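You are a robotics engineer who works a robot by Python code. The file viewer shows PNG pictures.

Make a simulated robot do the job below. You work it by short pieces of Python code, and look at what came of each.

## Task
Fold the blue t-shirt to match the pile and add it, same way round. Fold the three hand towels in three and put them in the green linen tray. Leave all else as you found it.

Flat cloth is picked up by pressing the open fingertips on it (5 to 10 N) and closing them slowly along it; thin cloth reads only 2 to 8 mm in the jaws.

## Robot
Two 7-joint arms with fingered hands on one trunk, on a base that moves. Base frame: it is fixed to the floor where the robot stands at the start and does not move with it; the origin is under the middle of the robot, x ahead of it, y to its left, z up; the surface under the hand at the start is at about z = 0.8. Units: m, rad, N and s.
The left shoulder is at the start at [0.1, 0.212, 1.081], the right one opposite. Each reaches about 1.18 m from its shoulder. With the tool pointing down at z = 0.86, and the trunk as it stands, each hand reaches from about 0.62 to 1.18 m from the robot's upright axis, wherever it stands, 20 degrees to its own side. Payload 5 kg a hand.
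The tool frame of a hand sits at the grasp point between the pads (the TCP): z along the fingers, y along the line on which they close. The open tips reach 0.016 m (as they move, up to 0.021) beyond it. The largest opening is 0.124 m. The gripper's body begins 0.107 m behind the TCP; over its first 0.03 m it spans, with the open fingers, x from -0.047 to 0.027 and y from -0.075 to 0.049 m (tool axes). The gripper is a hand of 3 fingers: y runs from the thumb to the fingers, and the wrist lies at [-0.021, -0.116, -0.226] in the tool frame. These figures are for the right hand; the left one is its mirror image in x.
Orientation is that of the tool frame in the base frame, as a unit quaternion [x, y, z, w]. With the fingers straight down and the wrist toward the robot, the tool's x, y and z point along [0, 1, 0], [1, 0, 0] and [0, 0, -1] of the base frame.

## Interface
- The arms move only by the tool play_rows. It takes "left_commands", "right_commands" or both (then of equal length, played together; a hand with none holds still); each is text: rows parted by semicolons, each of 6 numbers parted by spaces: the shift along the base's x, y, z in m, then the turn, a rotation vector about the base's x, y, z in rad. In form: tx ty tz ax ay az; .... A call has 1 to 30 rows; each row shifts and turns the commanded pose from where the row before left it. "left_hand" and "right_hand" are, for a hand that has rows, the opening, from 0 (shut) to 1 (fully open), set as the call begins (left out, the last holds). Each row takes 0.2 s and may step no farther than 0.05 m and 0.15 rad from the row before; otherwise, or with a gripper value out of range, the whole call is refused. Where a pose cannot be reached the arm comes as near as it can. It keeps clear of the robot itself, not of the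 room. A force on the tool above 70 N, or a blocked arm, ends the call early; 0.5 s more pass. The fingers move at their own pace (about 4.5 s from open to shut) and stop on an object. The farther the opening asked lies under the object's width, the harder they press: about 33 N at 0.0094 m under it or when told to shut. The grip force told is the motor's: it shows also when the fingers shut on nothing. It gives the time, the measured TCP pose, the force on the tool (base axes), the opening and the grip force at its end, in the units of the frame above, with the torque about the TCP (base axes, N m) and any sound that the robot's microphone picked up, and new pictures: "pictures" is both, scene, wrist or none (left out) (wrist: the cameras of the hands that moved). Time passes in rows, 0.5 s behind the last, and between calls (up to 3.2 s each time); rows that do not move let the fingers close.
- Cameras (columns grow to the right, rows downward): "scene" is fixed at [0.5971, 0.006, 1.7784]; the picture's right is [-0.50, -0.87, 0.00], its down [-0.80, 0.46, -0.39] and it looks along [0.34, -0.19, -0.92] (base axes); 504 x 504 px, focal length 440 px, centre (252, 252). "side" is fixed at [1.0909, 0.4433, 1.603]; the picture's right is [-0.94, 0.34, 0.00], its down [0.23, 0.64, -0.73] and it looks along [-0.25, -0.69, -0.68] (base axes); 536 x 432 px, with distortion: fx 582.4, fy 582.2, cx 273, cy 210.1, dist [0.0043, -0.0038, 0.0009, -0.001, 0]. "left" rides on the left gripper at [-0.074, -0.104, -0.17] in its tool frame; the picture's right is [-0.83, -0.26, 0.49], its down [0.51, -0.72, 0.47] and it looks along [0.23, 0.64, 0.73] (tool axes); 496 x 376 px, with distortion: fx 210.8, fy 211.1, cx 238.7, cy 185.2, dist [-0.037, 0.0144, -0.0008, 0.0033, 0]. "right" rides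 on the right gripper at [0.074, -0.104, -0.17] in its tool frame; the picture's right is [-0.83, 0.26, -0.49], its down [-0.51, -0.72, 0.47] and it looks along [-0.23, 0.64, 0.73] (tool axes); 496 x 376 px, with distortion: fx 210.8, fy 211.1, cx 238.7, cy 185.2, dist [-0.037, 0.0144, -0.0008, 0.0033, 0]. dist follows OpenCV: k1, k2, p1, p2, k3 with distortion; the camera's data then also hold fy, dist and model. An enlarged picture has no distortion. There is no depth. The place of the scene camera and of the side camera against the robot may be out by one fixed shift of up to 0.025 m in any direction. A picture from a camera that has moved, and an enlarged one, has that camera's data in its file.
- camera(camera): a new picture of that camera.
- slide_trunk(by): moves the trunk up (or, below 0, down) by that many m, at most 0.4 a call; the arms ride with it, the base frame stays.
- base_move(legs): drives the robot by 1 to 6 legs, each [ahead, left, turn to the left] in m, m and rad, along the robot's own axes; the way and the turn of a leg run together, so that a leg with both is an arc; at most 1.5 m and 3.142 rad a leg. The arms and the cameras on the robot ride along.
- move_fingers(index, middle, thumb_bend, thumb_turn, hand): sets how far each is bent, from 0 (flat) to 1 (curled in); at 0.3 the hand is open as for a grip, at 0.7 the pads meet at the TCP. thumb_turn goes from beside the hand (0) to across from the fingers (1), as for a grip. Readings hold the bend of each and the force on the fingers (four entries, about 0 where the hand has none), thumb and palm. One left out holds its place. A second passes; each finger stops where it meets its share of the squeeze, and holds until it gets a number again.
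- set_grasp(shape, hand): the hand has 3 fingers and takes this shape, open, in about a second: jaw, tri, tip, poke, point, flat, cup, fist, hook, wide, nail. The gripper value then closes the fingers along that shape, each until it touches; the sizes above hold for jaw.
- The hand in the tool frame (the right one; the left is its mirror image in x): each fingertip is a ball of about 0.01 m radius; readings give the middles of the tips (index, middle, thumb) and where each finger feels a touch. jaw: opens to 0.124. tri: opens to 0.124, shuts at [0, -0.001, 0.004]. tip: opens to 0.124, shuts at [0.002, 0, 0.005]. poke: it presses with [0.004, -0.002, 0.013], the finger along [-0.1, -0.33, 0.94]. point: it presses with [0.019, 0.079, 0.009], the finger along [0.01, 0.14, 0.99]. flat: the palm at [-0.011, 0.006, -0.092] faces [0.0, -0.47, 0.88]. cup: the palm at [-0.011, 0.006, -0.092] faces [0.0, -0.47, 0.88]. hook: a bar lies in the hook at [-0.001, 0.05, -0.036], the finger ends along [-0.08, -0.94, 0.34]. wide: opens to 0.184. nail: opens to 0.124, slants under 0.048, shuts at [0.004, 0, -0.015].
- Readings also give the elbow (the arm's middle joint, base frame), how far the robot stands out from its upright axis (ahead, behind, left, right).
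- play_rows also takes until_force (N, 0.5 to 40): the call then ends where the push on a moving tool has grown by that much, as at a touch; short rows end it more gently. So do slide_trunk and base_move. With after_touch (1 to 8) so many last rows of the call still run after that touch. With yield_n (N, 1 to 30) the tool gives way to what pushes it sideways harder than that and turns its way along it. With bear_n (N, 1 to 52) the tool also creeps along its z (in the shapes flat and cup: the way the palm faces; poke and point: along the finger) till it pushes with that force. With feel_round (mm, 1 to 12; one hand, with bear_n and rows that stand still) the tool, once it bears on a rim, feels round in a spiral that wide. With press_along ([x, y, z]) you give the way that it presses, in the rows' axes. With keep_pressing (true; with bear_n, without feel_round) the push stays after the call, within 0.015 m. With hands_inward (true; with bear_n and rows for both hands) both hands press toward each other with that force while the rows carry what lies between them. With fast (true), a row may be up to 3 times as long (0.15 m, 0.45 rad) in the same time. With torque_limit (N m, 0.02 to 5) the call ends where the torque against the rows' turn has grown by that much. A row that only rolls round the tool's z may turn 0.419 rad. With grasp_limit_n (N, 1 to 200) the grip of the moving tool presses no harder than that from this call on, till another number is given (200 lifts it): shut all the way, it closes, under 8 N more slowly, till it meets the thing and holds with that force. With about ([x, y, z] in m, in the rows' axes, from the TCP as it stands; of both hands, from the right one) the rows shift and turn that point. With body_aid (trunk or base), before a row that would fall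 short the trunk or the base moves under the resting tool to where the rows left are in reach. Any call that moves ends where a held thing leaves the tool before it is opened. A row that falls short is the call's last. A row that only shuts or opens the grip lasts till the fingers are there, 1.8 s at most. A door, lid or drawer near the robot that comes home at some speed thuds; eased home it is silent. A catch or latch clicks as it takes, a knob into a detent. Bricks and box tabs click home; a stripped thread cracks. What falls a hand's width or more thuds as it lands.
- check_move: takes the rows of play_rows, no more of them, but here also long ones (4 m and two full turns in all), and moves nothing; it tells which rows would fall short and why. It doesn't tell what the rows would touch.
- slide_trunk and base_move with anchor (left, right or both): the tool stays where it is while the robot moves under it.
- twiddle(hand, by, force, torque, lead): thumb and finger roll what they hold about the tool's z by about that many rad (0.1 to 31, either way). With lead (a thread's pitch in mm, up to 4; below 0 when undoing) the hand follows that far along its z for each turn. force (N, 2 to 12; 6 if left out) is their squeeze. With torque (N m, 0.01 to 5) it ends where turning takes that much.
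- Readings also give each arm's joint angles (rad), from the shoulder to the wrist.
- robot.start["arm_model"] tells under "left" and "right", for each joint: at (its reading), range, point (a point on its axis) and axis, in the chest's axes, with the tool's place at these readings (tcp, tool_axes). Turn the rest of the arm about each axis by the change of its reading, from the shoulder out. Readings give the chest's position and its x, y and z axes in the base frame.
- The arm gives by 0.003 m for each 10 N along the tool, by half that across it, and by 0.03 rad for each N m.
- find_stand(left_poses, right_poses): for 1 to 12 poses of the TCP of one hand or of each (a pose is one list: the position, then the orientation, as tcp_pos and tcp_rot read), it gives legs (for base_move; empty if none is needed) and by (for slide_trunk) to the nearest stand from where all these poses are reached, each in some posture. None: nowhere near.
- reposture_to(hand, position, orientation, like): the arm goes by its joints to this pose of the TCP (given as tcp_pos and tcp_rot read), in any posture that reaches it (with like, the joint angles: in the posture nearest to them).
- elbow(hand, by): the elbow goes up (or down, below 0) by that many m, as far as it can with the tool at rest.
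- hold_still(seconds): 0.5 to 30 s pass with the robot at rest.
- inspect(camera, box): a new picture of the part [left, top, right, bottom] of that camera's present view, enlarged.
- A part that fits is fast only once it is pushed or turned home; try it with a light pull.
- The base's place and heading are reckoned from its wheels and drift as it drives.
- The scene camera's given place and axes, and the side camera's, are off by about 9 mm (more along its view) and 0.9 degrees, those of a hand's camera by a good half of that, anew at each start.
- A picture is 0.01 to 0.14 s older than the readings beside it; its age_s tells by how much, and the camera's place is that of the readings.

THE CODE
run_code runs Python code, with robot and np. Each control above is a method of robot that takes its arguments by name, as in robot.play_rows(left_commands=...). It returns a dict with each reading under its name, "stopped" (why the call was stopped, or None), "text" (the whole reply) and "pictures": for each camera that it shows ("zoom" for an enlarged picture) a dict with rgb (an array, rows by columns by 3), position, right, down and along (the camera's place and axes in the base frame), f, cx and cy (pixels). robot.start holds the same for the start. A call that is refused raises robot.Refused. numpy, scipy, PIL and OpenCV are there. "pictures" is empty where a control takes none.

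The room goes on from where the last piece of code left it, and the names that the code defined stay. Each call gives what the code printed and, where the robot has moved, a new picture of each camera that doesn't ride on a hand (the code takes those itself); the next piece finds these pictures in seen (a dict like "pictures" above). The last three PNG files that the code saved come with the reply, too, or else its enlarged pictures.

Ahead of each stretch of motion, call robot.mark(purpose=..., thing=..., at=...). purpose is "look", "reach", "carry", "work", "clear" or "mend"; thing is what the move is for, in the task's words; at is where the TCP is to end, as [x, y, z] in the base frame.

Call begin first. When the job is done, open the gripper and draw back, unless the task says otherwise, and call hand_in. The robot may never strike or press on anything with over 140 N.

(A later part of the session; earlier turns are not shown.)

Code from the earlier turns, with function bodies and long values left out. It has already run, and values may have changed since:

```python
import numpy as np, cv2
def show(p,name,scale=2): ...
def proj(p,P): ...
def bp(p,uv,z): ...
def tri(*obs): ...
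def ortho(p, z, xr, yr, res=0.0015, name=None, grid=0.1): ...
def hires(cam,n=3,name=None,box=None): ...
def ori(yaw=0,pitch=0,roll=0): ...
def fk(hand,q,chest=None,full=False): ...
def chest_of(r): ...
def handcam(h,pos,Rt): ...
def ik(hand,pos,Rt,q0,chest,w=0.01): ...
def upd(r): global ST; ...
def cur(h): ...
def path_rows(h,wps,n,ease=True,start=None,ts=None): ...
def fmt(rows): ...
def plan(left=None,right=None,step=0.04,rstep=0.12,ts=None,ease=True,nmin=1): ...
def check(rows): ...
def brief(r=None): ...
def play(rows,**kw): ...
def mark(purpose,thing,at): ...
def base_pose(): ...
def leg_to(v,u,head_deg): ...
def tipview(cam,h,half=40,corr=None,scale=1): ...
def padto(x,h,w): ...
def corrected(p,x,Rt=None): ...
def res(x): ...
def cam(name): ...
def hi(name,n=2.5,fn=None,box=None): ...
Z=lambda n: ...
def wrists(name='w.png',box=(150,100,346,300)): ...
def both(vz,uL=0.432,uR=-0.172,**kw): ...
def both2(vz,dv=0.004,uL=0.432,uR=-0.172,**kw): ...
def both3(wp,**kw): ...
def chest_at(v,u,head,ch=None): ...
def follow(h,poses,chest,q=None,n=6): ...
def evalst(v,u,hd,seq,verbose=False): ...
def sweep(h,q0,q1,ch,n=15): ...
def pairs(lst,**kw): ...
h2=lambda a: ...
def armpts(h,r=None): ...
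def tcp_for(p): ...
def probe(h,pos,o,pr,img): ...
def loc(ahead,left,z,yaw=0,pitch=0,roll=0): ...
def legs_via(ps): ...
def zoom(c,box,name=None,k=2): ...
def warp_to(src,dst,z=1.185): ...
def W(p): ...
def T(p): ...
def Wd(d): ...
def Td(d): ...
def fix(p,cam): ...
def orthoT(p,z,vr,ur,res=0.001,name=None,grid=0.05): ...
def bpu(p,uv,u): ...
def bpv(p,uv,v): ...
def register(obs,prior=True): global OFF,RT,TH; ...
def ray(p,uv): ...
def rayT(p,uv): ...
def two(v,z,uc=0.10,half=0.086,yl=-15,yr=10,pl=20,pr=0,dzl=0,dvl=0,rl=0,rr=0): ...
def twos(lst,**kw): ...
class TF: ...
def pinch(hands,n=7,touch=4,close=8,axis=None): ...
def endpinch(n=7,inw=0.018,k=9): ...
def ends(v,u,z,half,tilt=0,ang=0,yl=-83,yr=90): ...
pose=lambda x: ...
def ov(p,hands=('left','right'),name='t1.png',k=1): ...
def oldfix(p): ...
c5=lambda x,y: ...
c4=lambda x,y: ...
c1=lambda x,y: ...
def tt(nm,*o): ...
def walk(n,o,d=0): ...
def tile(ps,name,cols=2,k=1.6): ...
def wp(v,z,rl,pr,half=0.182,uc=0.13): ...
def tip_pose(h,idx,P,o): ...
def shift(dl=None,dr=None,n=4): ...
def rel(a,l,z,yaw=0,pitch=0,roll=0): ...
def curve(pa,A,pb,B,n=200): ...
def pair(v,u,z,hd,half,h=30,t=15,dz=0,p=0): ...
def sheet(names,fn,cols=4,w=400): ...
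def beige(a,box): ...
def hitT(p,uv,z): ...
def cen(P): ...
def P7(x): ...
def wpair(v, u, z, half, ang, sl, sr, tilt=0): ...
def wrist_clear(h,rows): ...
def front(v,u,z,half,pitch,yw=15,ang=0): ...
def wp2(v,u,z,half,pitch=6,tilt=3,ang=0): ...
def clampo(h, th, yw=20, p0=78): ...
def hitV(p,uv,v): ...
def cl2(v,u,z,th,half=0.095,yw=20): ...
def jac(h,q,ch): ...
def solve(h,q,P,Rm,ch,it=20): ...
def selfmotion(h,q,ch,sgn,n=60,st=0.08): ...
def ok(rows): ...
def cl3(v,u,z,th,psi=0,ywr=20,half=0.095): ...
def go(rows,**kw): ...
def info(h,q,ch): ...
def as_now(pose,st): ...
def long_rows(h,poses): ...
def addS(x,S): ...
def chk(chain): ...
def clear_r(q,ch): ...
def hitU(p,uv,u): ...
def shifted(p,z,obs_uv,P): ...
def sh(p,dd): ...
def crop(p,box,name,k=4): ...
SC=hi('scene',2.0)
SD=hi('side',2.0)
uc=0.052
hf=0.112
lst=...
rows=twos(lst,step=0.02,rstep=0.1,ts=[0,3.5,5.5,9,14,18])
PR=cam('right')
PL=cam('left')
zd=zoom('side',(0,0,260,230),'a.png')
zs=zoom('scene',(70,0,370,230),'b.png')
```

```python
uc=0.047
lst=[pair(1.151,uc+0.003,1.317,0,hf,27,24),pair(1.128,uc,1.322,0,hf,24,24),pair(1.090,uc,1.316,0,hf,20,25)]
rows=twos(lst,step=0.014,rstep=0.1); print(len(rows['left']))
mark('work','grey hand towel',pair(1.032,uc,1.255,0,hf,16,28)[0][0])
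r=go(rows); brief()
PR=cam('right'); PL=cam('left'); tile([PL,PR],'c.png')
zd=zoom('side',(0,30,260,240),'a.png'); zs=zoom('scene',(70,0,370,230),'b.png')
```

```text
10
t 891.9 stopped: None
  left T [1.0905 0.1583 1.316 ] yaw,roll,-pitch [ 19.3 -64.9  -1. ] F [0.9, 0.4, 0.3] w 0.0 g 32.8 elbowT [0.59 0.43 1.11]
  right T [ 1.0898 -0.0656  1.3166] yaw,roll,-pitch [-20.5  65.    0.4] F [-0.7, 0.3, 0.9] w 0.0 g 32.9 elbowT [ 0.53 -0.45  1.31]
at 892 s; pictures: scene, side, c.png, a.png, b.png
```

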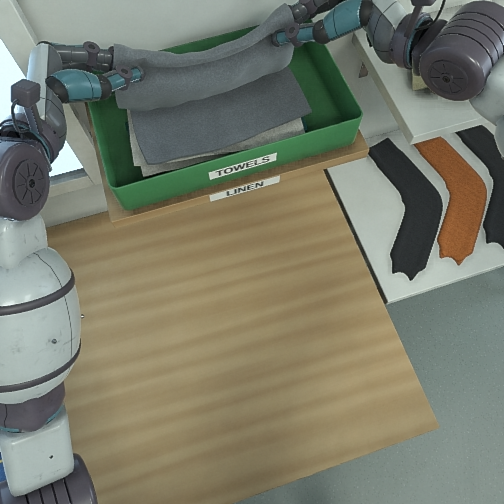

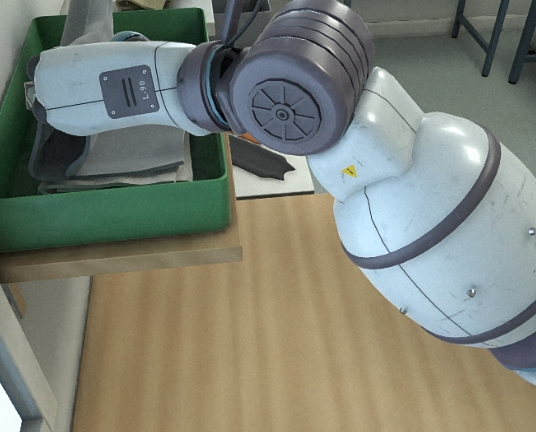

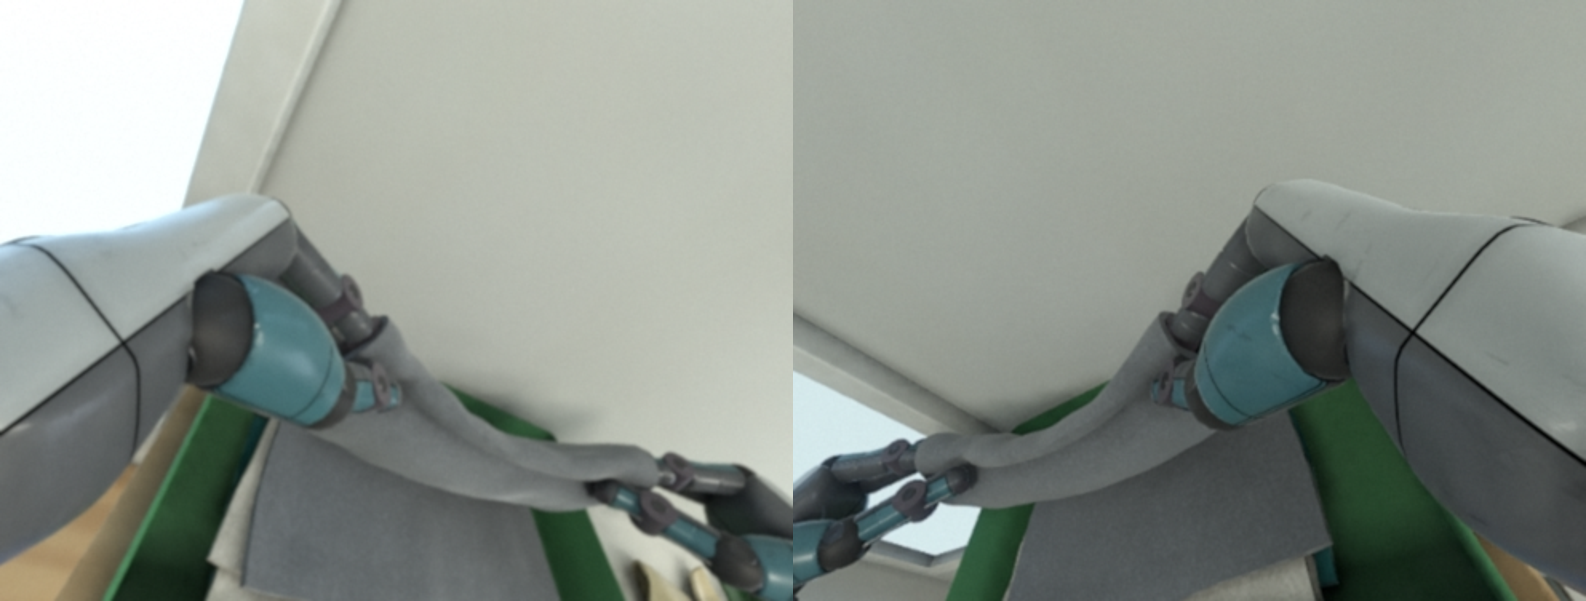

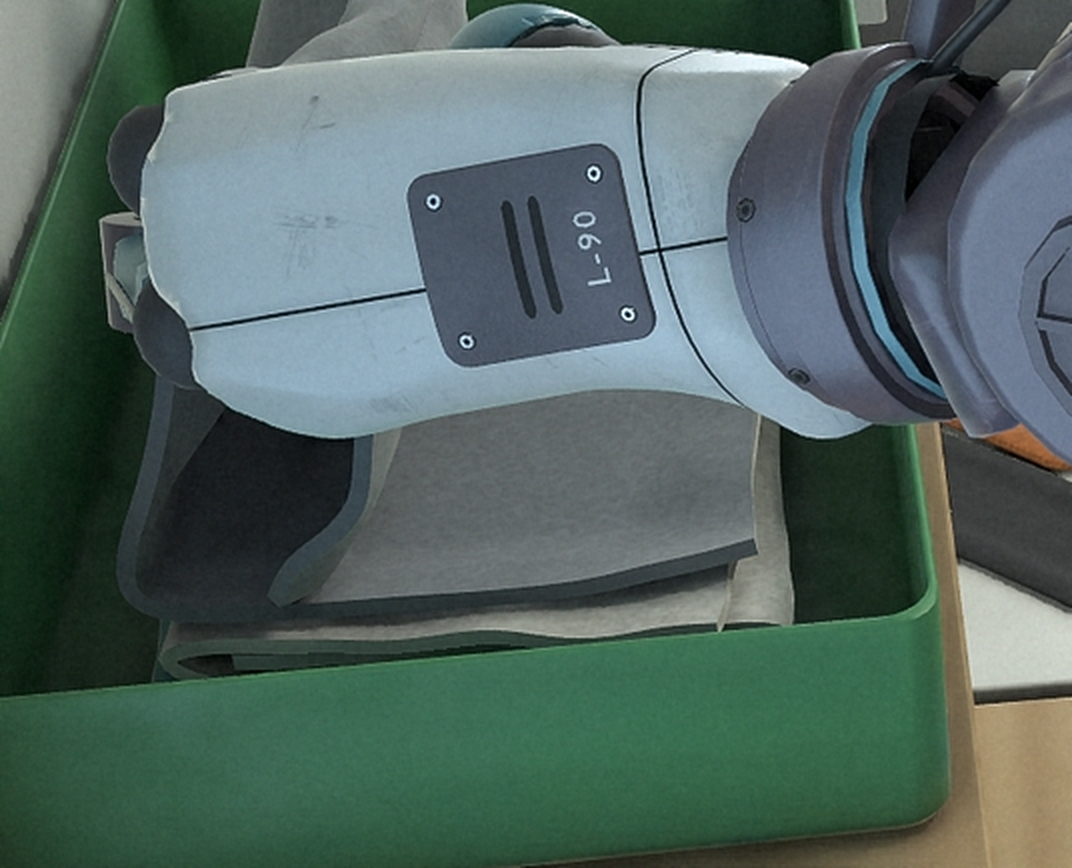

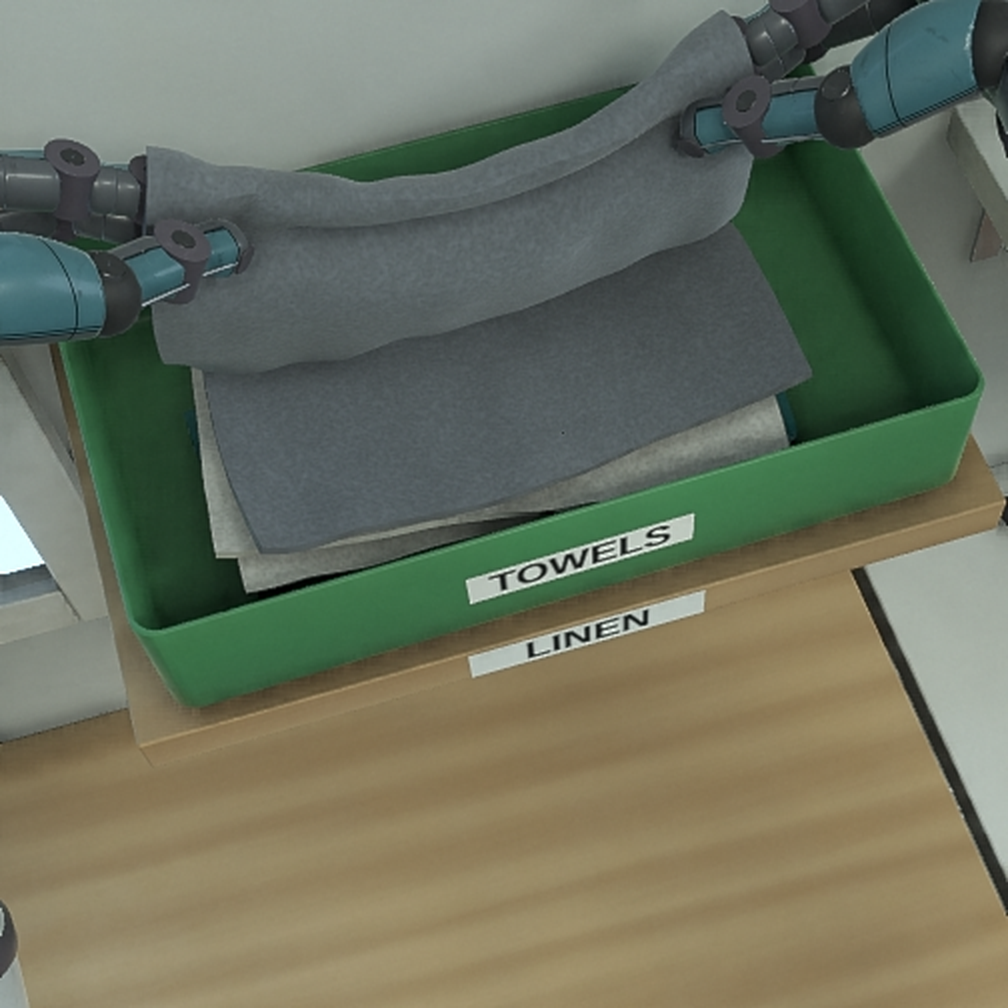

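```python
print('flap edge L',hitU(zd,h2((278,603)),0.186),'far bulge',hitU(zd,h2((120,575)),0.175))
lst=[pair(1.056,uc,1.295,0,hf,17,26),pair(1.036,uc,1.269,0,hf,15,27),pair(1.030,uc,1.255,0,hf,15,28)]
rows=twos(lst,step=0.014,rstep=0.1); print(len(rows['left']), wrist_clear('left',rows).min(), wrist_clear('right',rows).min())
r=go(rows); brief(); print(armpts('left'),armpts('right'))
PR=cam('right'); PL=cam('left'); tile([PL,PR],'c.png')
zd=zoom('side',(0,30,260,240),'a.png'); zs=zoom('scene',(70,0,370,230),'b.png')
```

```text
flap edge L [1.115  0.186  1.2186] far bulge [1.1523 0.175  1.2224]
9 0.159 0.148
t 894.3 stopped: None
  left T [1.0287 0.1592 1.2554] yaw,roll,-pitch [ 15.6 -62.1   0.6] F [0.2, 0.5, 0.7] w 0.0 g 32.7 elbowT [0.55 0.47 1.06]
  right T [ 1.0296 -0.065   1.2545] yaw,roll,-pitch [-14.8  61.9  -0.5] F [-0.9, 0.8, 0.9] w 0.0 g 33.6 elbowT [ 0.5  -0.48  1.29]
{'elbow': array([0.55 , 0.465, 1.059]), 'bulge': array([0.744, 0.382, 1.235]), 'wrist': array([0.863, 0.331, 1.343])} {'elbow': array([ 0.499, -0.484,  1.29 ]), 'bulge': array([ 0.724, -0.33 ,  1.322]), 'wrist': array([ 0.863, -0.236,  1.342])}
at 894 s; pictures: scene, side, c.png, a.png, b.png
```

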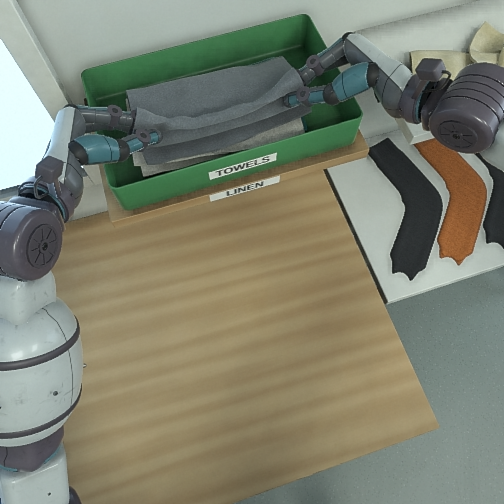

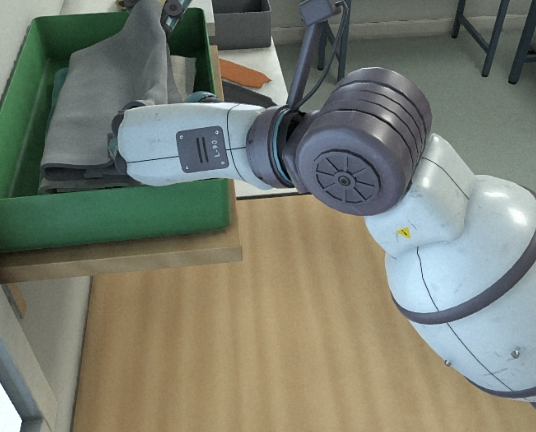

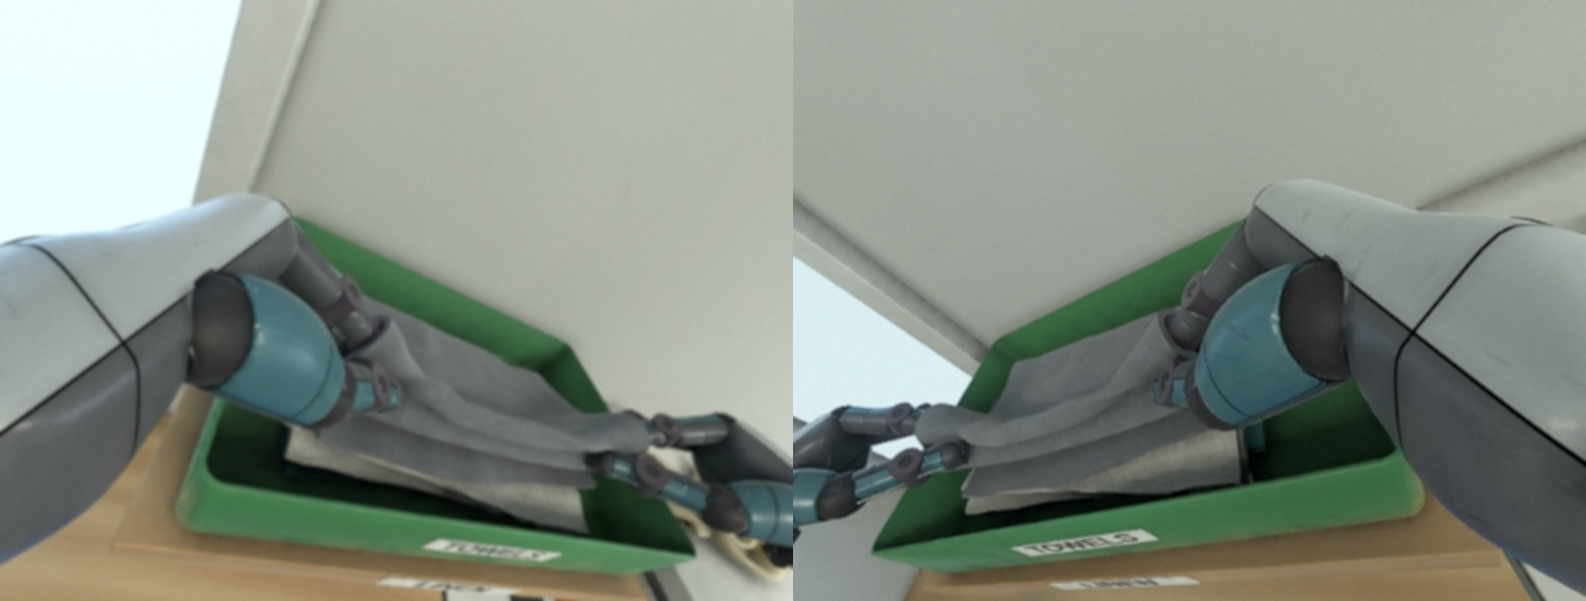

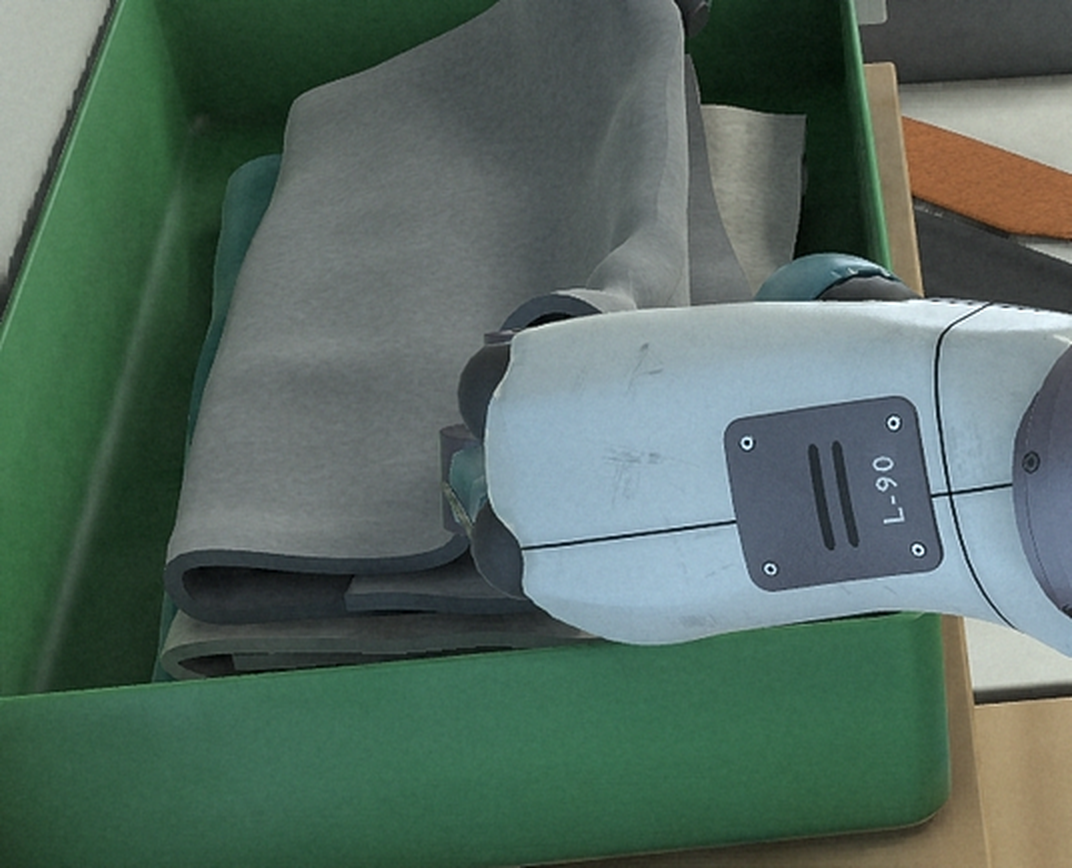

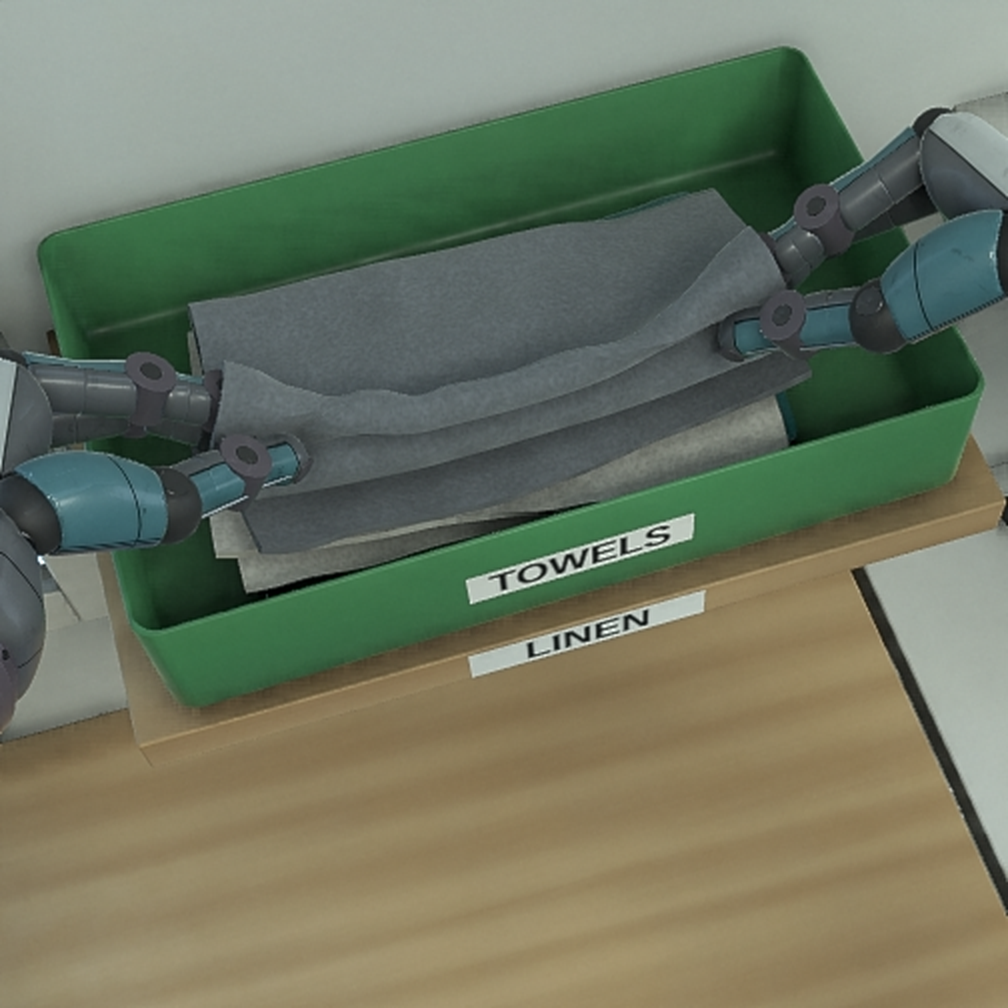

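```python
zd2=zoom('side',(30,135,150,205),'a.png')
print('flap edge',[hitU(zd,h2((348,600)),u) for u in(0.175,0.186)],'far fold',hitU(zd,h2((166,580)),0.177))
tt('far fold L',(zs,h2((189,303))),(zd,h2((170,555))))
tt('far fold R',(zs,h2((714,189))),(zd,h2((292,100))))
zr=zoom('right',(230,170,400,330),'b.png')
orthoT(zs,1.222,(0.94,1.22),(-0.18,0.26),0.00045,'c.png',0.025)
```

```text
flap edge [array([1.1016, 0.175 , 1.2092]), array([1.0988, 0.186 , 1.2178])] far fold [1.1416 0.177  1.2213]
far fold L [1.1404 0.171  1.2236] [0.0007, 0.0007]
far fold R [ 1.1463 -0.0996  1.2035] [0.0004, 0.0004]
at 894 s; pictures: a.png, b.png, c.png
```

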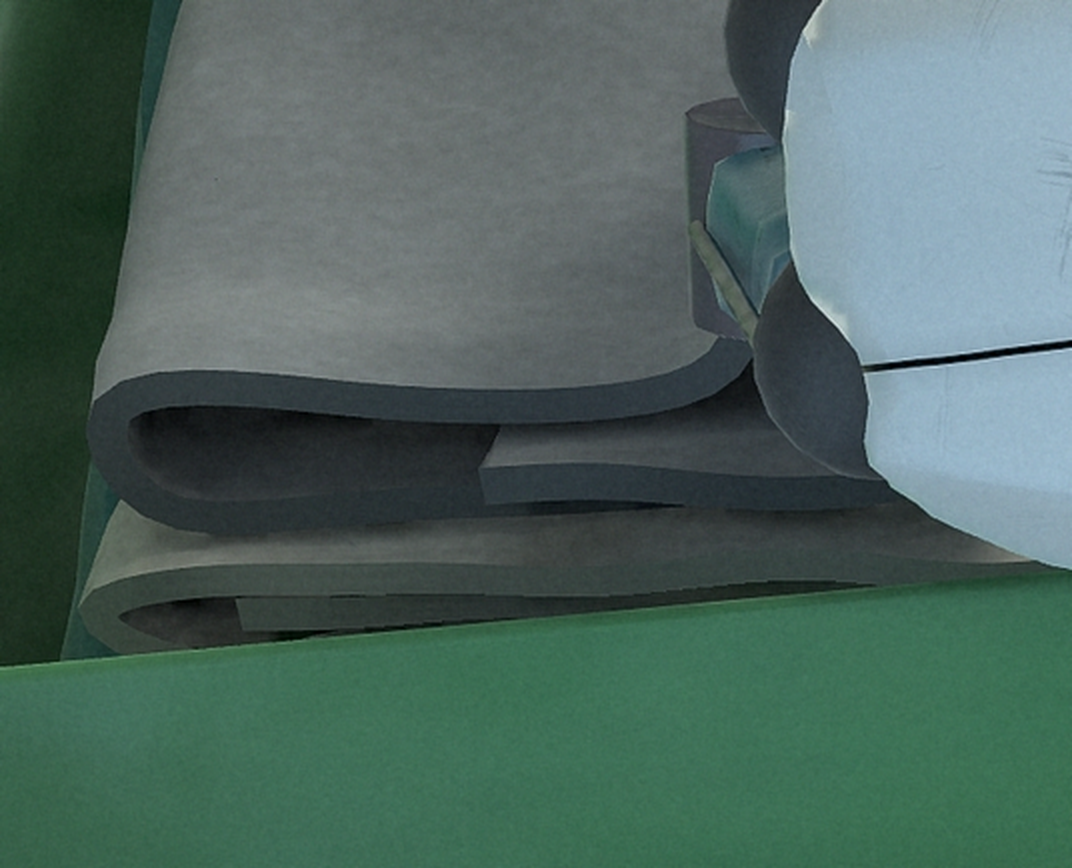

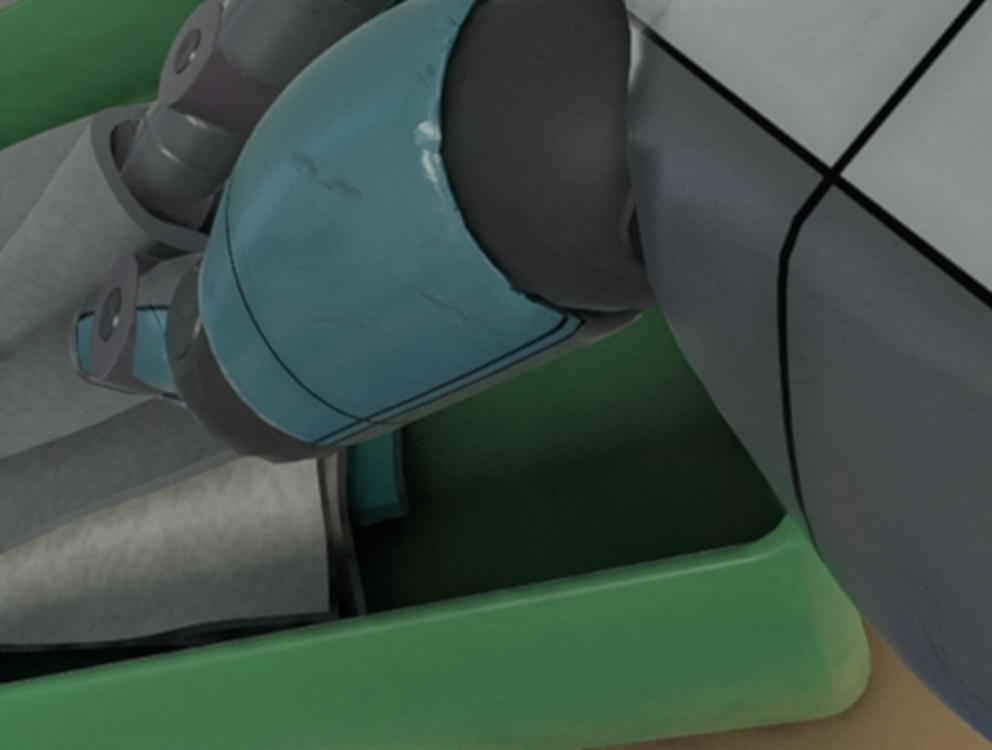

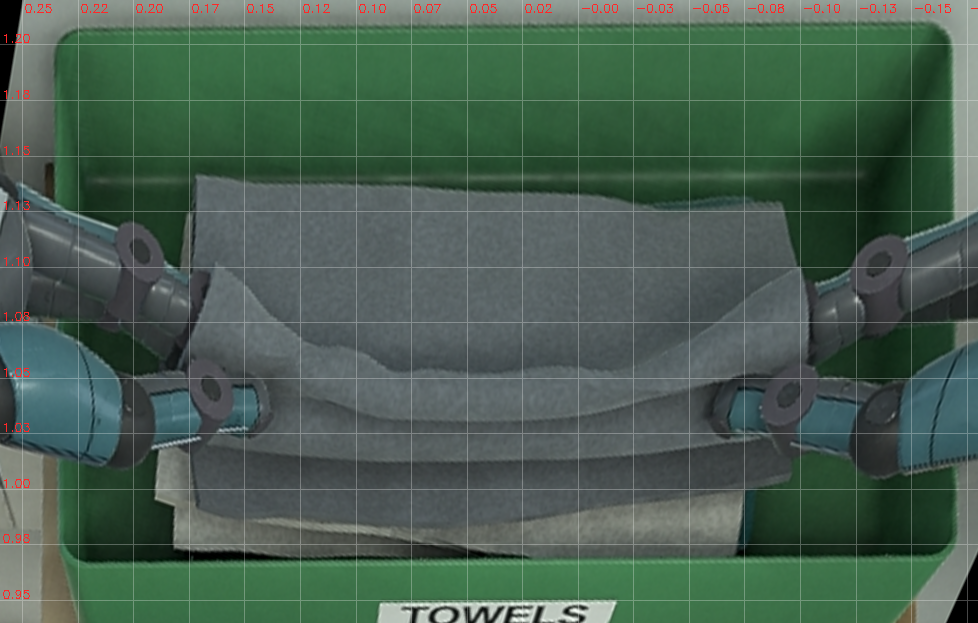

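```python
up=[pair(1.048,uc,1.288,0,hf,16,27),pair(1.088,uc,1.332,0,hf,20,25),pair(1.127,uc,1.344,0,hf,25,24),pair(1.153,uc,1.339,0,hf,27,24)]
rows=twos(up,step=0.02,rstep=0.1); print(len(rows['left']))
mark('mend','grey hand towel',up[-1][0][0])
r=go(rows); brief()
PR=cam('right'); PL=cam('left')
zd=zoom('side',(0,60,220,220),'a.png'); zs=zoom('scene',(70,0,370,230)); orthoT(zs,1.215,(0.94,1.22),(-0.18,0.26),0.00045,'b.png',0.025)
```

```text
11
t 897.0 stopped: None
  left T [1.1531 0.1589 1.3392] yaw,roll,-pitch [ 27.2 -65.7   0.3] F [0.3, 0.1, 0.8] w 0.0 g 33.0 elbowT [0.61 0.4  1.15]
  right T [ 1.1534 -0.0649  1.3392] yaw,roll,-pitch [-26.7  66.1  -0.2] F [-0.9, 0.8, 0.5] w 0.0 g 32.7 elbowT [ 0.57 -0.4   1.33]
at 898 s; pictures: scene, side, a.png, b.png
```

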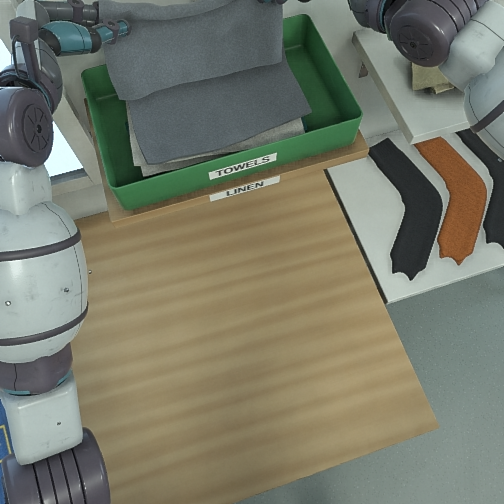

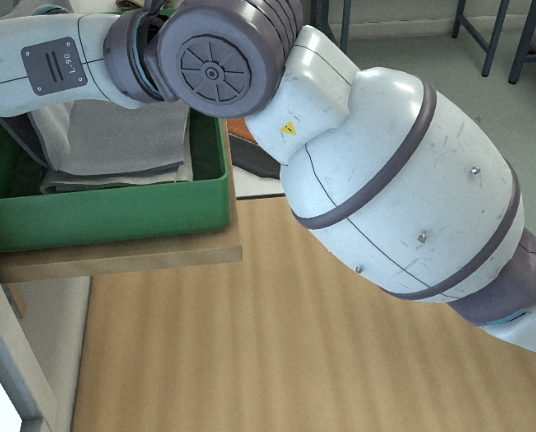

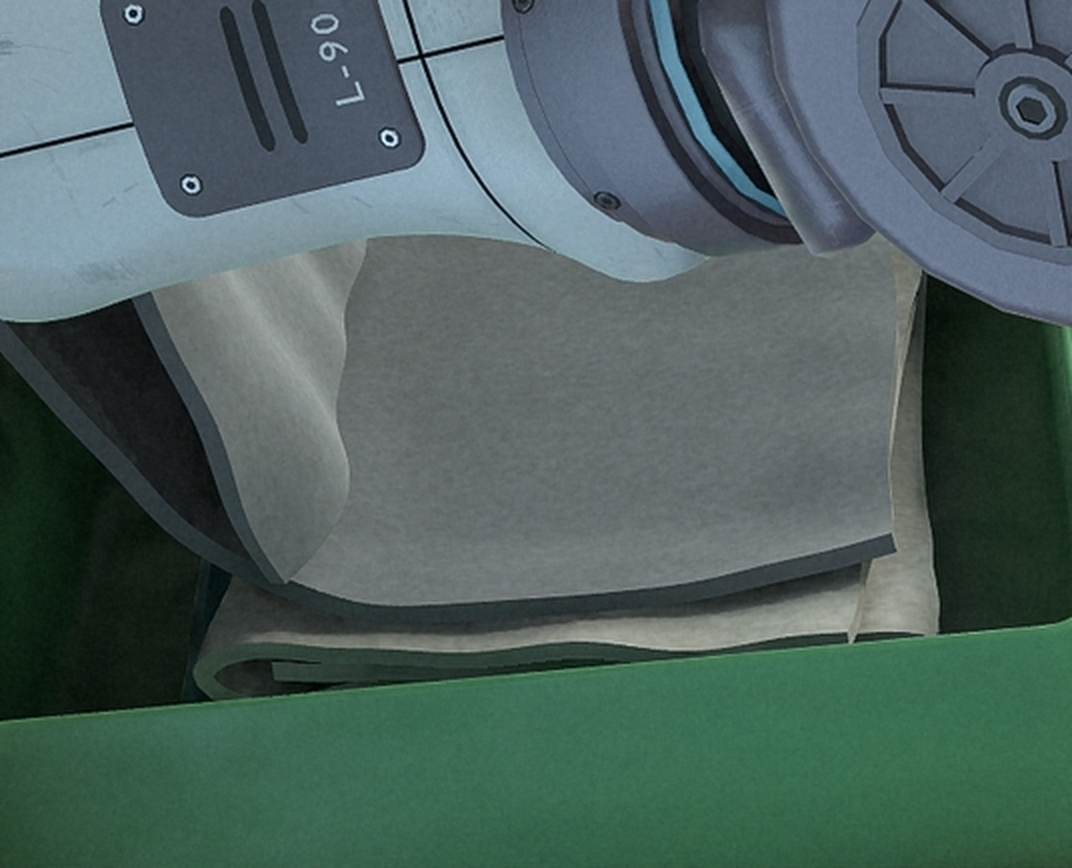

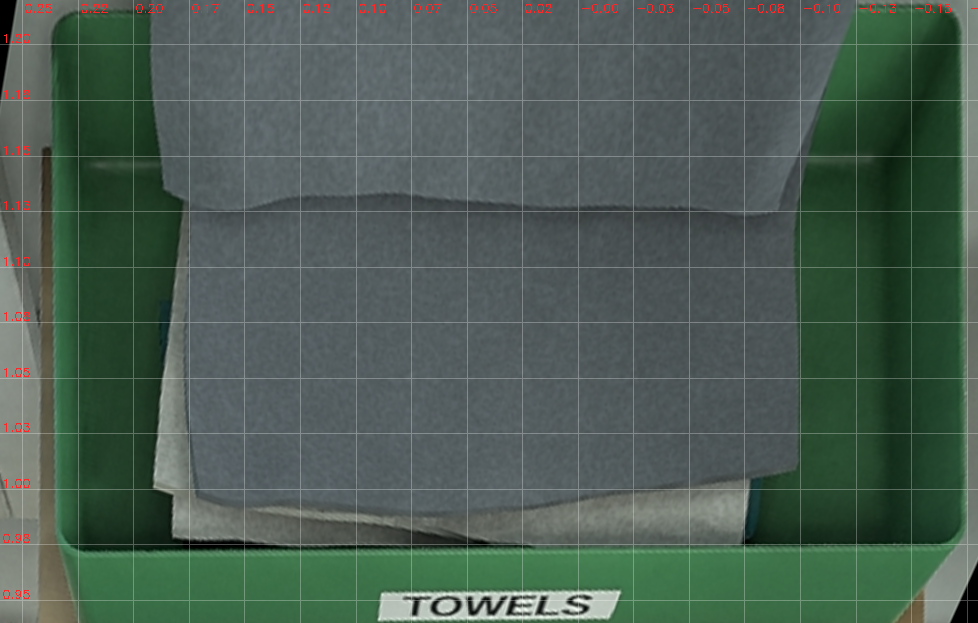

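```python
lst=[pair(1.151,uc,1.321,0,hf,27,24),pair(1.124,uc,1.315,0,hf,24,24),pair(1.094,uc,1.291,0,hf,20,25),pair(1.066,uc,1.266,0,hf,16,27),pair(1.050,uc,1.254,0,hf,15,28)]
rows=twos(lst,step=0.014,rstep=0.1); print(len(rows['left']))
mark('work','grey hand towel',lst[-1][0][0])
r=go(rows); brief()
PR=cam('right'); PL=cam('left'); tile([PL,PR],'c.png')
zd=zoom('side',(0,30,260,240),'a.png'); zs=zoom('scene',(70,0,370,230)); orthoT(zs,1.222,(0.94,1.22),(-0.18,0.26),0.00045,'b.png',0.025)
```

```text
14
t 901.4 stopped: None
  left T [1.0504 0.1589 1.2542] yaw,roll,-pitch [ 14.5 -62.3  -0.5] F [0.5, -0.1, 1.0] w 0.0 g 33.5 elbowT [0.56 0.46 1.07]
  right T [ 1.0498 -0.0647  1.2535] yaw,roll,-pitch [-14.9  62.   -0.2] F [-1.0, 0.7, 0.6] w 0.0 g 33.0 elbowT [ 0.51 -0.47  1.29]
at 901 s; pictures: scene, side, c.png, a.png, b.png
```

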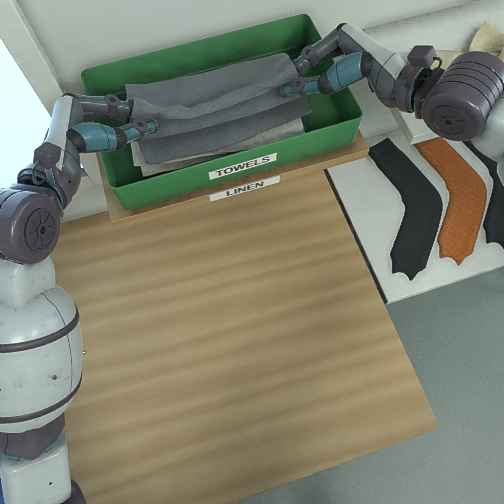

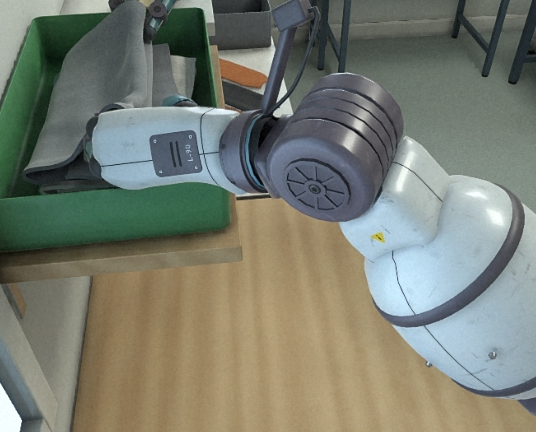

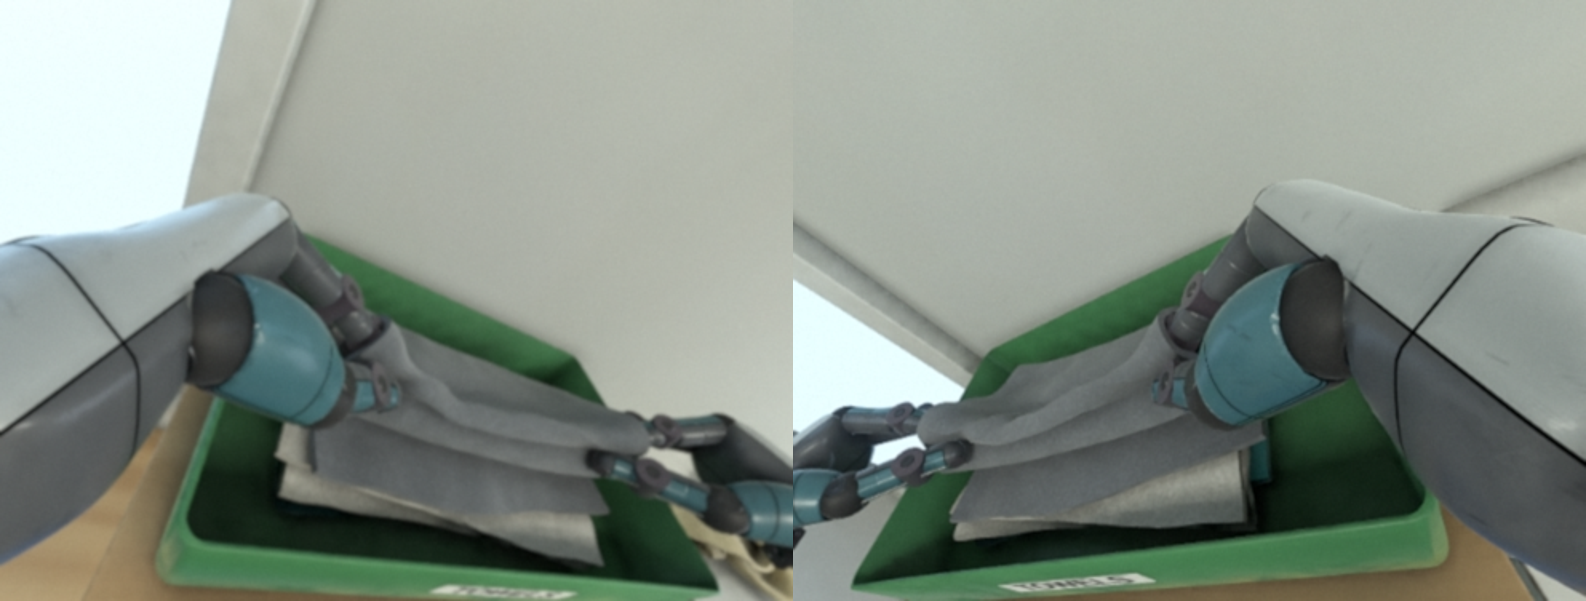

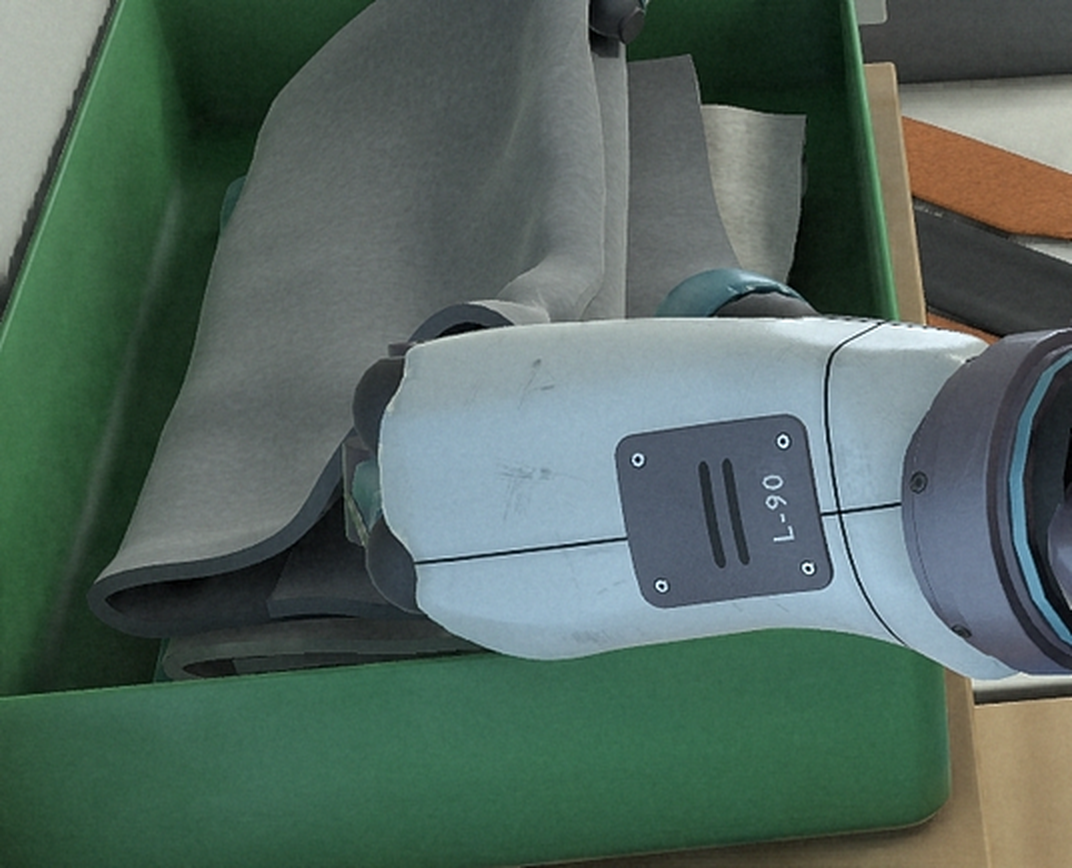

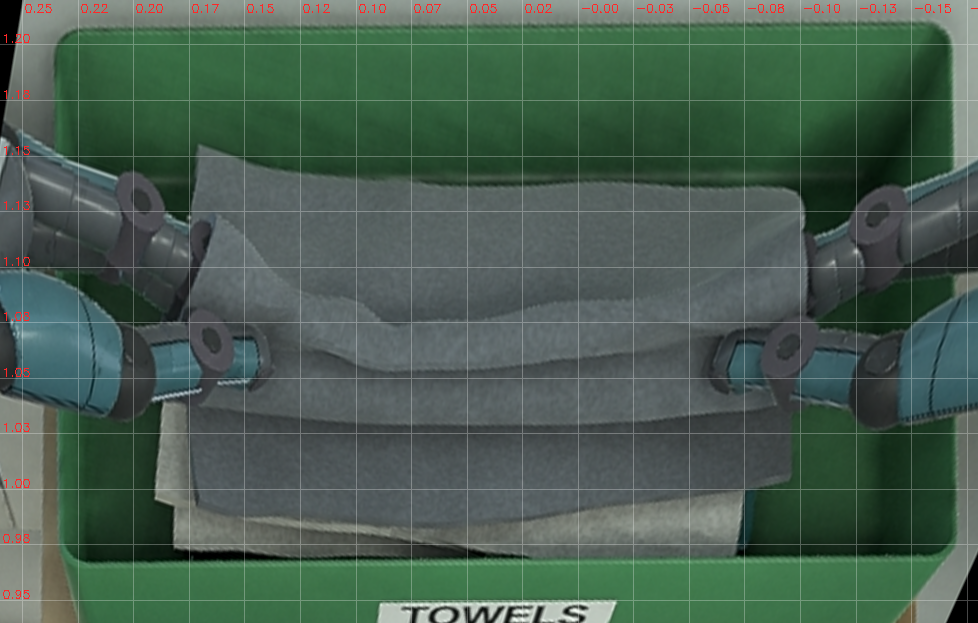

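```python
print('flap edge',hitU(zd,h2((268,605)),0.18))
mark('clear','grey hand towel',pair(1.0,uc,1.295,0,hf+0.058,15,29)[0][0])
rows=twos([pair(1.008,uc,1.253,0,hf,15,28)],nmin=6)
rows={h:np.vstack([Z(1),x]) for h,x in rows.items()}
r=go(rows,left_hand=0.26,right_hand=0.26); brief()
lst=[pair(1.002,uc,1.262,0,hf+0.03,15,28),pair(1.0,uc,1.295,0,hf+0.058,15,29)]
r=go(twos(lst,step=0.018)); brief()
PR=cam('right'); PL=cam('left'); tile([PL,PR],'c.png')
zd=zoom('side',(0,30,260,240),'a.png'); zs=zoom('scene',(70,0,370,230)); orthoT(zs,1.222,(0.94,1.22),(-0.18,0.26),0.00045,'b.png',0.025)
```

```text
flap edge [1.1191 0.18   1.2136]
t 904.2 stopped: None
  left T [1.0079 0.1591 1.2528] yaw,roll,-pitch [ 15.5 -62.    0.5] F [0.6, 0.9, 0.7] w 0.0334 g 0.0 elbowT [0.54 0.47 1.05]
  right T [ 1.0081 -0.0655  1.2543] yaw,roll,-pitch [-14.8  62.    0. ] F [-0.9, -0.2, 0.7] w 0.0334 g 0.1 elbowT [ 0.49 -0.5   1.29]
t 905.8 stopped: None
  left T [0.9993 0.2169 1.2954] yaw,roll,-pitch [ 15. -61.   0.] F [0.5, 0.8, 0.8] w 0.0334 g 0.1 elbowT [0.54 0.51 1.08]
  right T [ 0.9995 -0.1227  1.2951] yaw,roll,-pitch [-15.5  61.1   0.2] F [-1.1, 0.1, 0.6] w 0.0334 g 0.1 elbowT [ 0.46 -0.52  1.31]
at 906 s; pictures: scene, side, c.png, a.png, b.png
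```

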